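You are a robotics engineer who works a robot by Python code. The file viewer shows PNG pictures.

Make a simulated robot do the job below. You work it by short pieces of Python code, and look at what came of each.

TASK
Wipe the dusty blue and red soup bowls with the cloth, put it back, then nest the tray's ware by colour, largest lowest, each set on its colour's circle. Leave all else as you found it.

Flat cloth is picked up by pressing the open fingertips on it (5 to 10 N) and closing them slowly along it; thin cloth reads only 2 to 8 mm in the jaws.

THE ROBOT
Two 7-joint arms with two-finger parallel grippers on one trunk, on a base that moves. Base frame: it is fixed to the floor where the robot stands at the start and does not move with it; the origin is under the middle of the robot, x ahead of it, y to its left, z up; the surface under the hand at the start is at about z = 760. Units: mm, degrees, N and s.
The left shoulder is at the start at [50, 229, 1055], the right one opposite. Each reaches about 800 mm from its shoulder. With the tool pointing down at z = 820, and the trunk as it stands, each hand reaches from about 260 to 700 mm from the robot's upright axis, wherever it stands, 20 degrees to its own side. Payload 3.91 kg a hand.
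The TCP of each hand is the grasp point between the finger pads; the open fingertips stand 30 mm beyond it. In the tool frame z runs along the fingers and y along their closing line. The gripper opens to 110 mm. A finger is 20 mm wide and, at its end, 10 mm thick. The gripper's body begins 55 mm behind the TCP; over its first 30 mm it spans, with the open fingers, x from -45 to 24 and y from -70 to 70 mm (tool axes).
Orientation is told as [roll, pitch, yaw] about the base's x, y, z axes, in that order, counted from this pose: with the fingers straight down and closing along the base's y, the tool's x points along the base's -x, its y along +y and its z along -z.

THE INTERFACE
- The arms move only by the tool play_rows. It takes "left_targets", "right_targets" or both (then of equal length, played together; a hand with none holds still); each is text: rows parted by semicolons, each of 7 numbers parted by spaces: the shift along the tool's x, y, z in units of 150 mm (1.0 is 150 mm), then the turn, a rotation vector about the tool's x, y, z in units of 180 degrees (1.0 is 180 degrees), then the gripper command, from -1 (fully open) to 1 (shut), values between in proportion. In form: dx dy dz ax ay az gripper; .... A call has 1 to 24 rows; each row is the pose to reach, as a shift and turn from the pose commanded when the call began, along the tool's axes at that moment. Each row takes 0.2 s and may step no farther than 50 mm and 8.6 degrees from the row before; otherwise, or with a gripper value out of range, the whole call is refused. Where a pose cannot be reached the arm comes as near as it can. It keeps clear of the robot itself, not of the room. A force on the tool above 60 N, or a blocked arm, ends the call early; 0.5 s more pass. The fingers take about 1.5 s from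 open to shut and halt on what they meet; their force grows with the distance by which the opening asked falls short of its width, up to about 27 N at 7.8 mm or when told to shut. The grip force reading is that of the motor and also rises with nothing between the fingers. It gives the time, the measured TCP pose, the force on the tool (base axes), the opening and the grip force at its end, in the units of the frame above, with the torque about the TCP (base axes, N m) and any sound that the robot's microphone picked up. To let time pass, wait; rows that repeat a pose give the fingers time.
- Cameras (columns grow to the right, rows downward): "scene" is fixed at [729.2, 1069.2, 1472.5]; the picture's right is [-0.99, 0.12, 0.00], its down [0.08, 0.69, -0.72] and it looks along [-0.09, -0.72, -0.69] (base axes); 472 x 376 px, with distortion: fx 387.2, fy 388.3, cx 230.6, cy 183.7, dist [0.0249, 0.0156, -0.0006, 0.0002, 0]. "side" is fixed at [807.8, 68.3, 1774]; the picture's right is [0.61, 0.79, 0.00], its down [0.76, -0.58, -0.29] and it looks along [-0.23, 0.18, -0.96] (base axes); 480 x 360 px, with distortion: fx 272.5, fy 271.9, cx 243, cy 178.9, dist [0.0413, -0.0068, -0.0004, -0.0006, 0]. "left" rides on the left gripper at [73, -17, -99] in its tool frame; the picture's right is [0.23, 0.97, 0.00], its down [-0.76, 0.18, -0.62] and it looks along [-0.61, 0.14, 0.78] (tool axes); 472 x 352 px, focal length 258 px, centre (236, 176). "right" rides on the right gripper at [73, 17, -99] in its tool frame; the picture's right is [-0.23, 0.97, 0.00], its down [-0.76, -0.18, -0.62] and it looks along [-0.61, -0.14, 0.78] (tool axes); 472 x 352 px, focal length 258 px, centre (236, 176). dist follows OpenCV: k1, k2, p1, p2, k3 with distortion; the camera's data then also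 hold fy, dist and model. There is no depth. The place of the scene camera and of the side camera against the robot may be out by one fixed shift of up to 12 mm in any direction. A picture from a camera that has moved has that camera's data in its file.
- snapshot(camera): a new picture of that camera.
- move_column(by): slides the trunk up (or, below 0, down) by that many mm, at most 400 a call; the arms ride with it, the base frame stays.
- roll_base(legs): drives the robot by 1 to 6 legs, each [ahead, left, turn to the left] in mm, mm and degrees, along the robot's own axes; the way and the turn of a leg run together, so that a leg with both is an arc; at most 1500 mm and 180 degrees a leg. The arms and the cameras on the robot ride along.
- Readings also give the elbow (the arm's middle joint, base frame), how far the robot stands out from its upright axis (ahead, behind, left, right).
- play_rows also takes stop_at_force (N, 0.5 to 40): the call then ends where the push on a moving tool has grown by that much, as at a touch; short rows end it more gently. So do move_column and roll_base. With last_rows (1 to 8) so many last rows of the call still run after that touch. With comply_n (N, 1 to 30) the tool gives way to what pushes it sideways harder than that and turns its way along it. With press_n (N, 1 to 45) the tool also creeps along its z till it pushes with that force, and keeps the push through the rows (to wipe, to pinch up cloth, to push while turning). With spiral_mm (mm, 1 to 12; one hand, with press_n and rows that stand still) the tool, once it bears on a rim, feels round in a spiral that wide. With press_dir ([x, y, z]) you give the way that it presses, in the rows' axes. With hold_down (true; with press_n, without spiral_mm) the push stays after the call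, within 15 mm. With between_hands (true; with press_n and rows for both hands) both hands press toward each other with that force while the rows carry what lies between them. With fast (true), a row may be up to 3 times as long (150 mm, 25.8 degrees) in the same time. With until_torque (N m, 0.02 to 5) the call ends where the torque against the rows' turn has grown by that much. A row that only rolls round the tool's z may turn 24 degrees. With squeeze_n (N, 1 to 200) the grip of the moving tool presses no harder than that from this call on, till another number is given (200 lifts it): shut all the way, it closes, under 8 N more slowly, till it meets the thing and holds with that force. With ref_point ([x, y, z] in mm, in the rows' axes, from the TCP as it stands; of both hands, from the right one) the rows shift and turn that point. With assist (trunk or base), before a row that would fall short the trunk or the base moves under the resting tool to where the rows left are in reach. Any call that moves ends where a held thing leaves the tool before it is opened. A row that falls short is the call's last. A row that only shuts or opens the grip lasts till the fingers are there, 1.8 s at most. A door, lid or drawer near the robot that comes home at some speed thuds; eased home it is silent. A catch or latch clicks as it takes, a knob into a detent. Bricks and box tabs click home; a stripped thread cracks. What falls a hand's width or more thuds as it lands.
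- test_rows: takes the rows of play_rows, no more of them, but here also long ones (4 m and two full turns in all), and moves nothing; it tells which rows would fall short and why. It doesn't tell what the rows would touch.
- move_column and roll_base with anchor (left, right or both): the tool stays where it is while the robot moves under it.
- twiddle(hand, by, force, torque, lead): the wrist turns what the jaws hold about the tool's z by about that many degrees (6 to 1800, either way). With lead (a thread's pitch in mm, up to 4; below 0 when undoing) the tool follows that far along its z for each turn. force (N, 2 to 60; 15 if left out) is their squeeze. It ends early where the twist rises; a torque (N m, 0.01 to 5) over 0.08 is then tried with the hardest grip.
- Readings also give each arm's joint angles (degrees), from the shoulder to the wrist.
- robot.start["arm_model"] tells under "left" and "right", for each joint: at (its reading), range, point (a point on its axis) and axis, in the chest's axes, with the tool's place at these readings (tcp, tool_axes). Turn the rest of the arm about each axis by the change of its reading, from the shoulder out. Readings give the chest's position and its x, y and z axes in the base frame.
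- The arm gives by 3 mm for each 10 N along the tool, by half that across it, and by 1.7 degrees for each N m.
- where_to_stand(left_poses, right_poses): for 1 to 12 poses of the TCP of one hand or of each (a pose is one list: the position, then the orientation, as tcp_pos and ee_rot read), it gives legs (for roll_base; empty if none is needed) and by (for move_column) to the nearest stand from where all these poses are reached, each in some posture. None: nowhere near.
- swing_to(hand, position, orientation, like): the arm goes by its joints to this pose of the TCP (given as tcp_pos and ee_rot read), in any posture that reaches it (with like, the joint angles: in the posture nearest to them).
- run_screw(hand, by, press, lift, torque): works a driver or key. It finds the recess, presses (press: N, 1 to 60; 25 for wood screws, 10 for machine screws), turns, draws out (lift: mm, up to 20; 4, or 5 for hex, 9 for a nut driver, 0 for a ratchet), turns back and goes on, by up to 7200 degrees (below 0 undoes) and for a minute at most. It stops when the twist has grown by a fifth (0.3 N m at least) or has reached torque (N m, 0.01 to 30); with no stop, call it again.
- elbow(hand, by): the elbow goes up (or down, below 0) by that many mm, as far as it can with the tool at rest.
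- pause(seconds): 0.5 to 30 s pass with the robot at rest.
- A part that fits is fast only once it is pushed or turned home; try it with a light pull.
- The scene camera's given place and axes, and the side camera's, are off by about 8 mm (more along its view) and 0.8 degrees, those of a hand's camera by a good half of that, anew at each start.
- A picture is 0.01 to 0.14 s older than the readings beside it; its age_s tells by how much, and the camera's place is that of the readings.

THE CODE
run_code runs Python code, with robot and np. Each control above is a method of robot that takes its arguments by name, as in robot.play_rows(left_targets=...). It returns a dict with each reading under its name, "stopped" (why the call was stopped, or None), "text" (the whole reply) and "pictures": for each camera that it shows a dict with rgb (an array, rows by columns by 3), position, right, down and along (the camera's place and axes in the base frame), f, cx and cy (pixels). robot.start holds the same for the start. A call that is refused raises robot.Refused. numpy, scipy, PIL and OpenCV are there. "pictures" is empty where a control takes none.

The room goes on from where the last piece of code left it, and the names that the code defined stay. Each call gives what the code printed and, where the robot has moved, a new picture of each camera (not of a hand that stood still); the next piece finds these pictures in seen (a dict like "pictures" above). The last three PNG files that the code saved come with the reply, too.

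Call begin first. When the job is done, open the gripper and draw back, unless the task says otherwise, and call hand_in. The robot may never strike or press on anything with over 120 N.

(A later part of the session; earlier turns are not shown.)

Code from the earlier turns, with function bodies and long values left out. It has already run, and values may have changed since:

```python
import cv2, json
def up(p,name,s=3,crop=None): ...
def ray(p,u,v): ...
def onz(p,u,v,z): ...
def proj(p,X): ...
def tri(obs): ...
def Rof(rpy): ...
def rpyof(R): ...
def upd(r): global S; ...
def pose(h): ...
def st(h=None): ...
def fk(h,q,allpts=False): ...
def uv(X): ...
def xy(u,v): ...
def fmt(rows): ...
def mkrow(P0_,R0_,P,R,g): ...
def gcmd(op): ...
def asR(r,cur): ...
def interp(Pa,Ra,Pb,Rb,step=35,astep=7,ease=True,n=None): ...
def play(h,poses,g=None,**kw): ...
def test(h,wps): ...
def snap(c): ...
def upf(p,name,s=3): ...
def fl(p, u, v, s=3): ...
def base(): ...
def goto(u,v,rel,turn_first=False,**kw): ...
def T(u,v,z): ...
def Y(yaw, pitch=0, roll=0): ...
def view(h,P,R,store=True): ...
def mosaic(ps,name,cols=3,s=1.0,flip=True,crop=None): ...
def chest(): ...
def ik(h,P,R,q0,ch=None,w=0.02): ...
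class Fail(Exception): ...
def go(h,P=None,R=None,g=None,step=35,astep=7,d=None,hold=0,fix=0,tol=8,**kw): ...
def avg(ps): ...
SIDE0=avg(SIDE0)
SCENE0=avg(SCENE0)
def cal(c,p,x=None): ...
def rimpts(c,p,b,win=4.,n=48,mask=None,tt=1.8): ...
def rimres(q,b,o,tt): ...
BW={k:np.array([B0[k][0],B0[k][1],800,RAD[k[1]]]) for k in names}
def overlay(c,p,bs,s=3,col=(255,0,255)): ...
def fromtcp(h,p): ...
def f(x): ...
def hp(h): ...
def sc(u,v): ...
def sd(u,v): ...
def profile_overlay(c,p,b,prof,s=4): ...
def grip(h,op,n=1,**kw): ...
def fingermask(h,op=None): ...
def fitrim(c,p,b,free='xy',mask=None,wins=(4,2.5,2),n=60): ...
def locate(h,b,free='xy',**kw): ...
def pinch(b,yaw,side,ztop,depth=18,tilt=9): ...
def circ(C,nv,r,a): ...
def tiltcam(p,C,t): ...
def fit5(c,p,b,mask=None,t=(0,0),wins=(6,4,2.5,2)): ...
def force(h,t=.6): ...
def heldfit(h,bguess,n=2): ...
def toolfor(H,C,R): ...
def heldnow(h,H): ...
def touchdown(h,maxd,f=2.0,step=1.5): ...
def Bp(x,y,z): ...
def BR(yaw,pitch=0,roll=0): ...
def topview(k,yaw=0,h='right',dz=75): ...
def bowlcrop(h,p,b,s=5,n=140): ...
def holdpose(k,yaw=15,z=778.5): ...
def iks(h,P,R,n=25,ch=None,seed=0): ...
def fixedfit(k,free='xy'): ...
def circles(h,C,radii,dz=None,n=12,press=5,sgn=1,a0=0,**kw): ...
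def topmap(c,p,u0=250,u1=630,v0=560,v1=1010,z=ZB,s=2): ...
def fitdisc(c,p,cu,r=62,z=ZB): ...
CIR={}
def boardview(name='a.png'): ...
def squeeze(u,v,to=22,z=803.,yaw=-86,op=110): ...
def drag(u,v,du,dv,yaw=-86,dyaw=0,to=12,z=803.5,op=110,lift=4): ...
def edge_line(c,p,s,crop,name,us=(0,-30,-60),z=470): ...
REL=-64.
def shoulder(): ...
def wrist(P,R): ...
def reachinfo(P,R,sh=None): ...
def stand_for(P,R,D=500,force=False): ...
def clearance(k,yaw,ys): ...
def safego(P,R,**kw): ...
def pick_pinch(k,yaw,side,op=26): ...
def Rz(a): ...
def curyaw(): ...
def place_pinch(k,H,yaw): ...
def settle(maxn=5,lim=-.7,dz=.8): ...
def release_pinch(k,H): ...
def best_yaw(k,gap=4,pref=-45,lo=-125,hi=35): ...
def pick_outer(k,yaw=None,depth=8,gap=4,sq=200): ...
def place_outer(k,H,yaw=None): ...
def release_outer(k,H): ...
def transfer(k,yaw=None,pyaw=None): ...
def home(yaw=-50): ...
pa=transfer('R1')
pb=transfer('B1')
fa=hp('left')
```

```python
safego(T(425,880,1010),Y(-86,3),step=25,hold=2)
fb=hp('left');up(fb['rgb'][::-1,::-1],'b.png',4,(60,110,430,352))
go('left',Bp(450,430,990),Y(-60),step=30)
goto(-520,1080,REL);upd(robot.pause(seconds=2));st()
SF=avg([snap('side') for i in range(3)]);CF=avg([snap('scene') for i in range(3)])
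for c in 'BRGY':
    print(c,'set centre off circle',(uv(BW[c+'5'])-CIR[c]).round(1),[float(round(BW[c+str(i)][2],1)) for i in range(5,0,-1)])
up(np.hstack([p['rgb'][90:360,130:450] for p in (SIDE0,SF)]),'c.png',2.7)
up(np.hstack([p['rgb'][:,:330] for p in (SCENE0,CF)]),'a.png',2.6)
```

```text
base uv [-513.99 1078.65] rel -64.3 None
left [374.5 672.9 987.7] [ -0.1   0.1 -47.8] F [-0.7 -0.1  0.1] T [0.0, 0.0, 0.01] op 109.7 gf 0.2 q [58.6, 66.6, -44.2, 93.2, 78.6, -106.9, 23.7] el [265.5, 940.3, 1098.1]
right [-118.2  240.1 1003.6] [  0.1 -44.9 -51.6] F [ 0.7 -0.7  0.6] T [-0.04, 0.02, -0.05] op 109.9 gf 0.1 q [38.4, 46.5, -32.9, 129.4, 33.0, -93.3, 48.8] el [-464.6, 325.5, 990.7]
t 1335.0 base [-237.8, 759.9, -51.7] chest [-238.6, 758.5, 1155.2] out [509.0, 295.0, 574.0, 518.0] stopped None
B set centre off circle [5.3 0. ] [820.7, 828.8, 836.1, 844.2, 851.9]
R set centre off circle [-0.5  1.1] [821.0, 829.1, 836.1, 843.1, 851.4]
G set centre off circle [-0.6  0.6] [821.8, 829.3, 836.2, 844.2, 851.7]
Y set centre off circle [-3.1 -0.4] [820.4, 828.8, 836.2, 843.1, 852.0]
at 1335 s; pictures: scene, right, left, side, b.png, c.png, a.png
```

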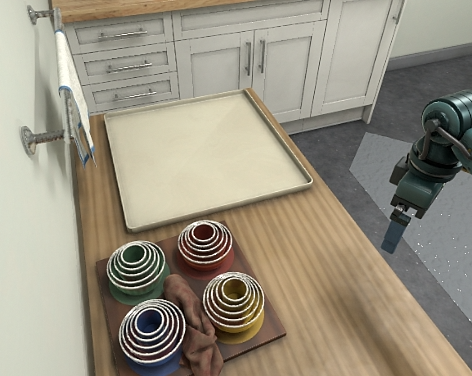

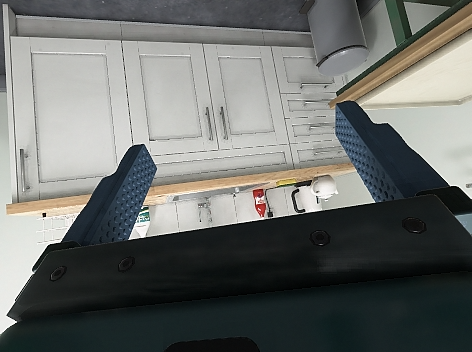

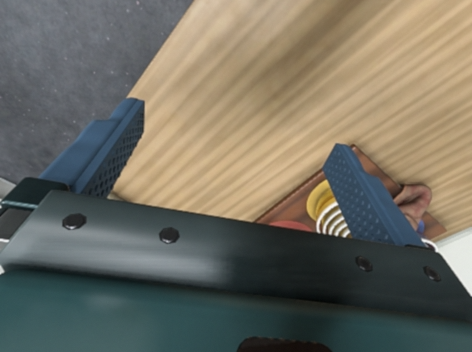

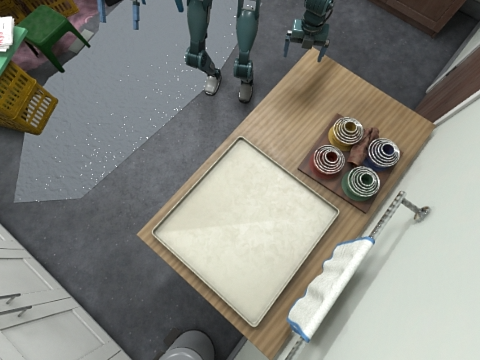

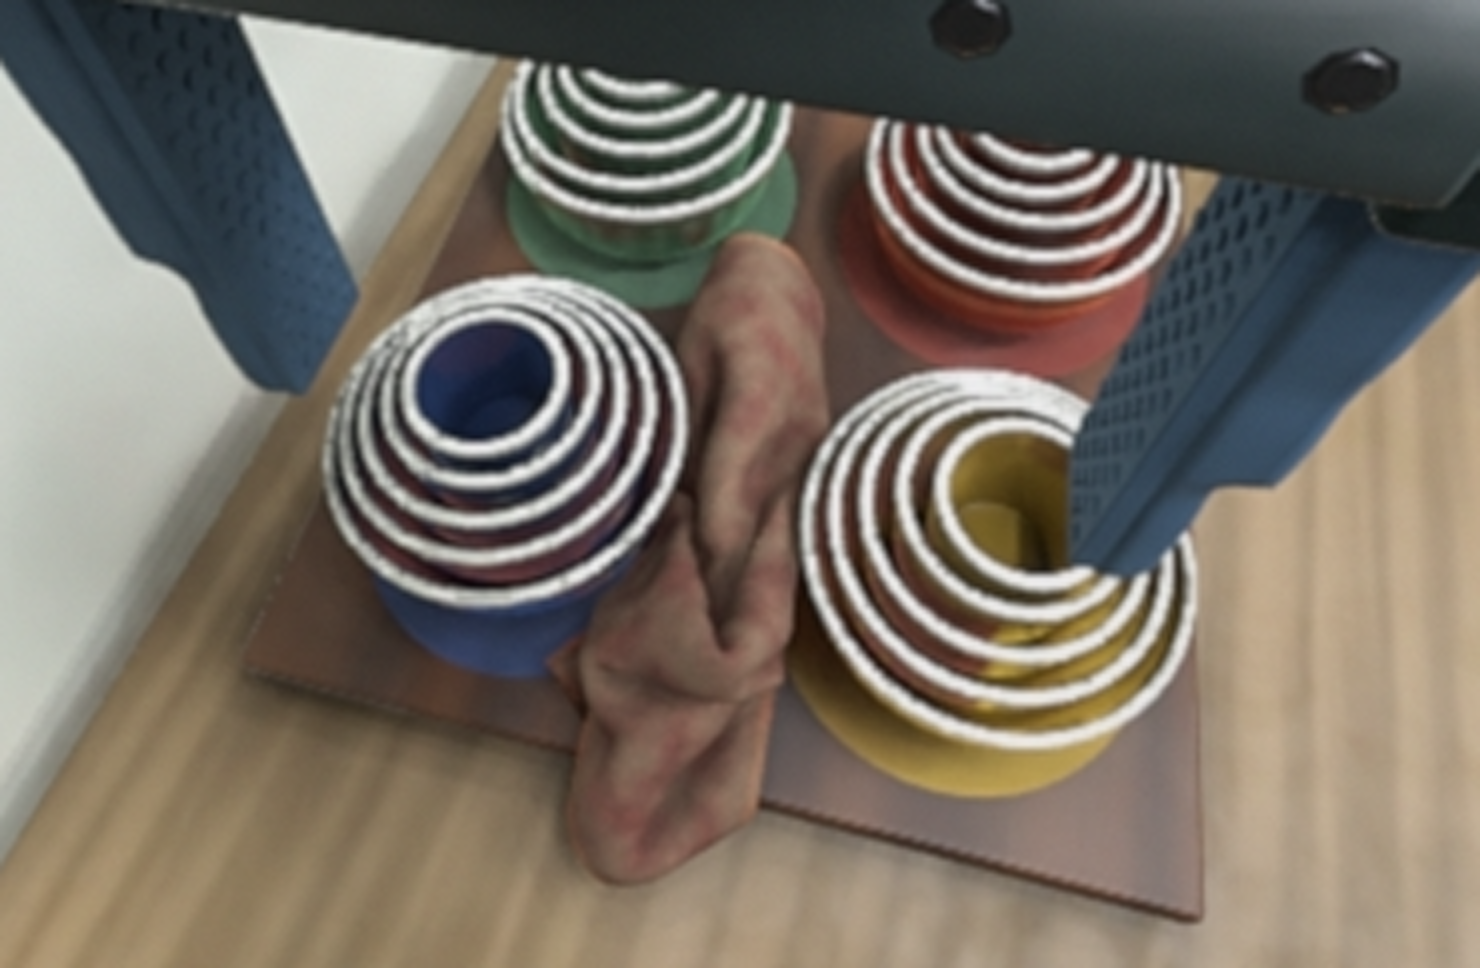

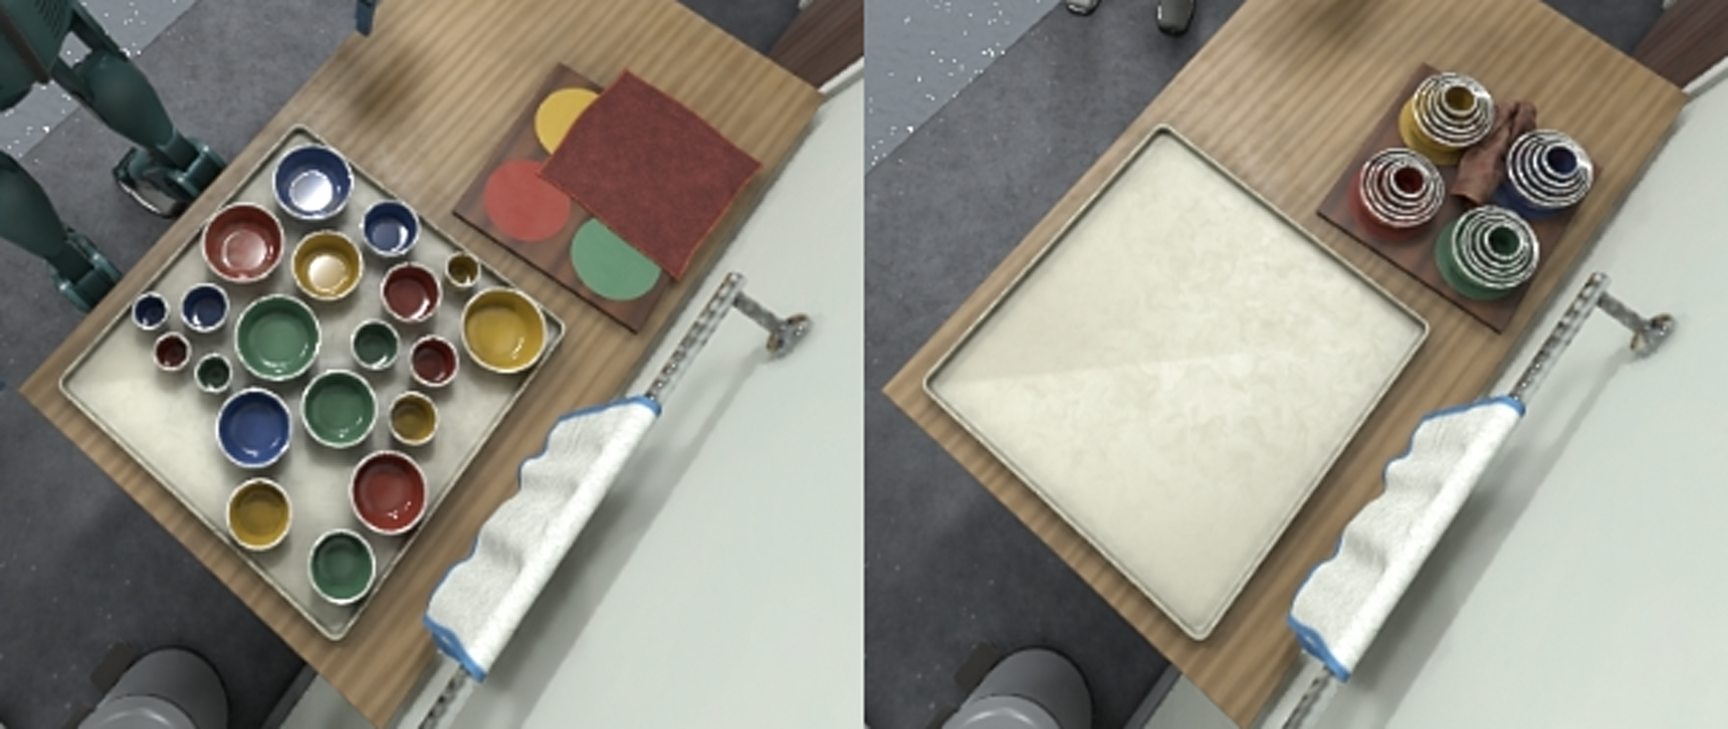

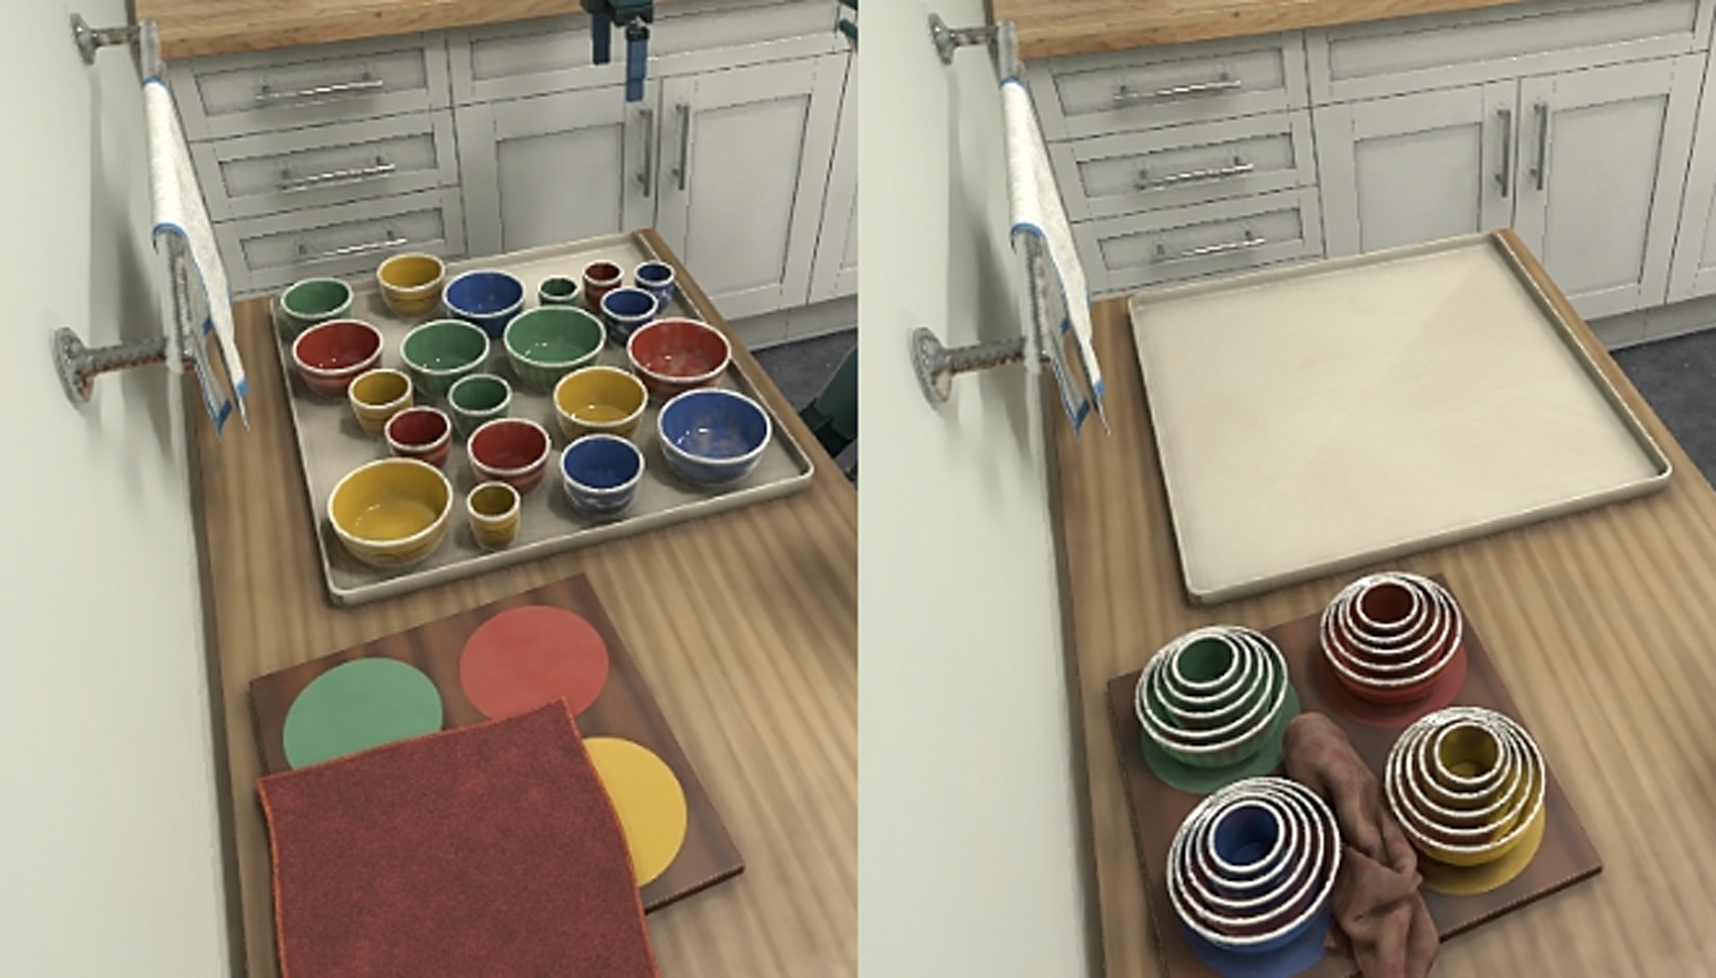

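Request:
hand_in()

```text
Handed in.
```

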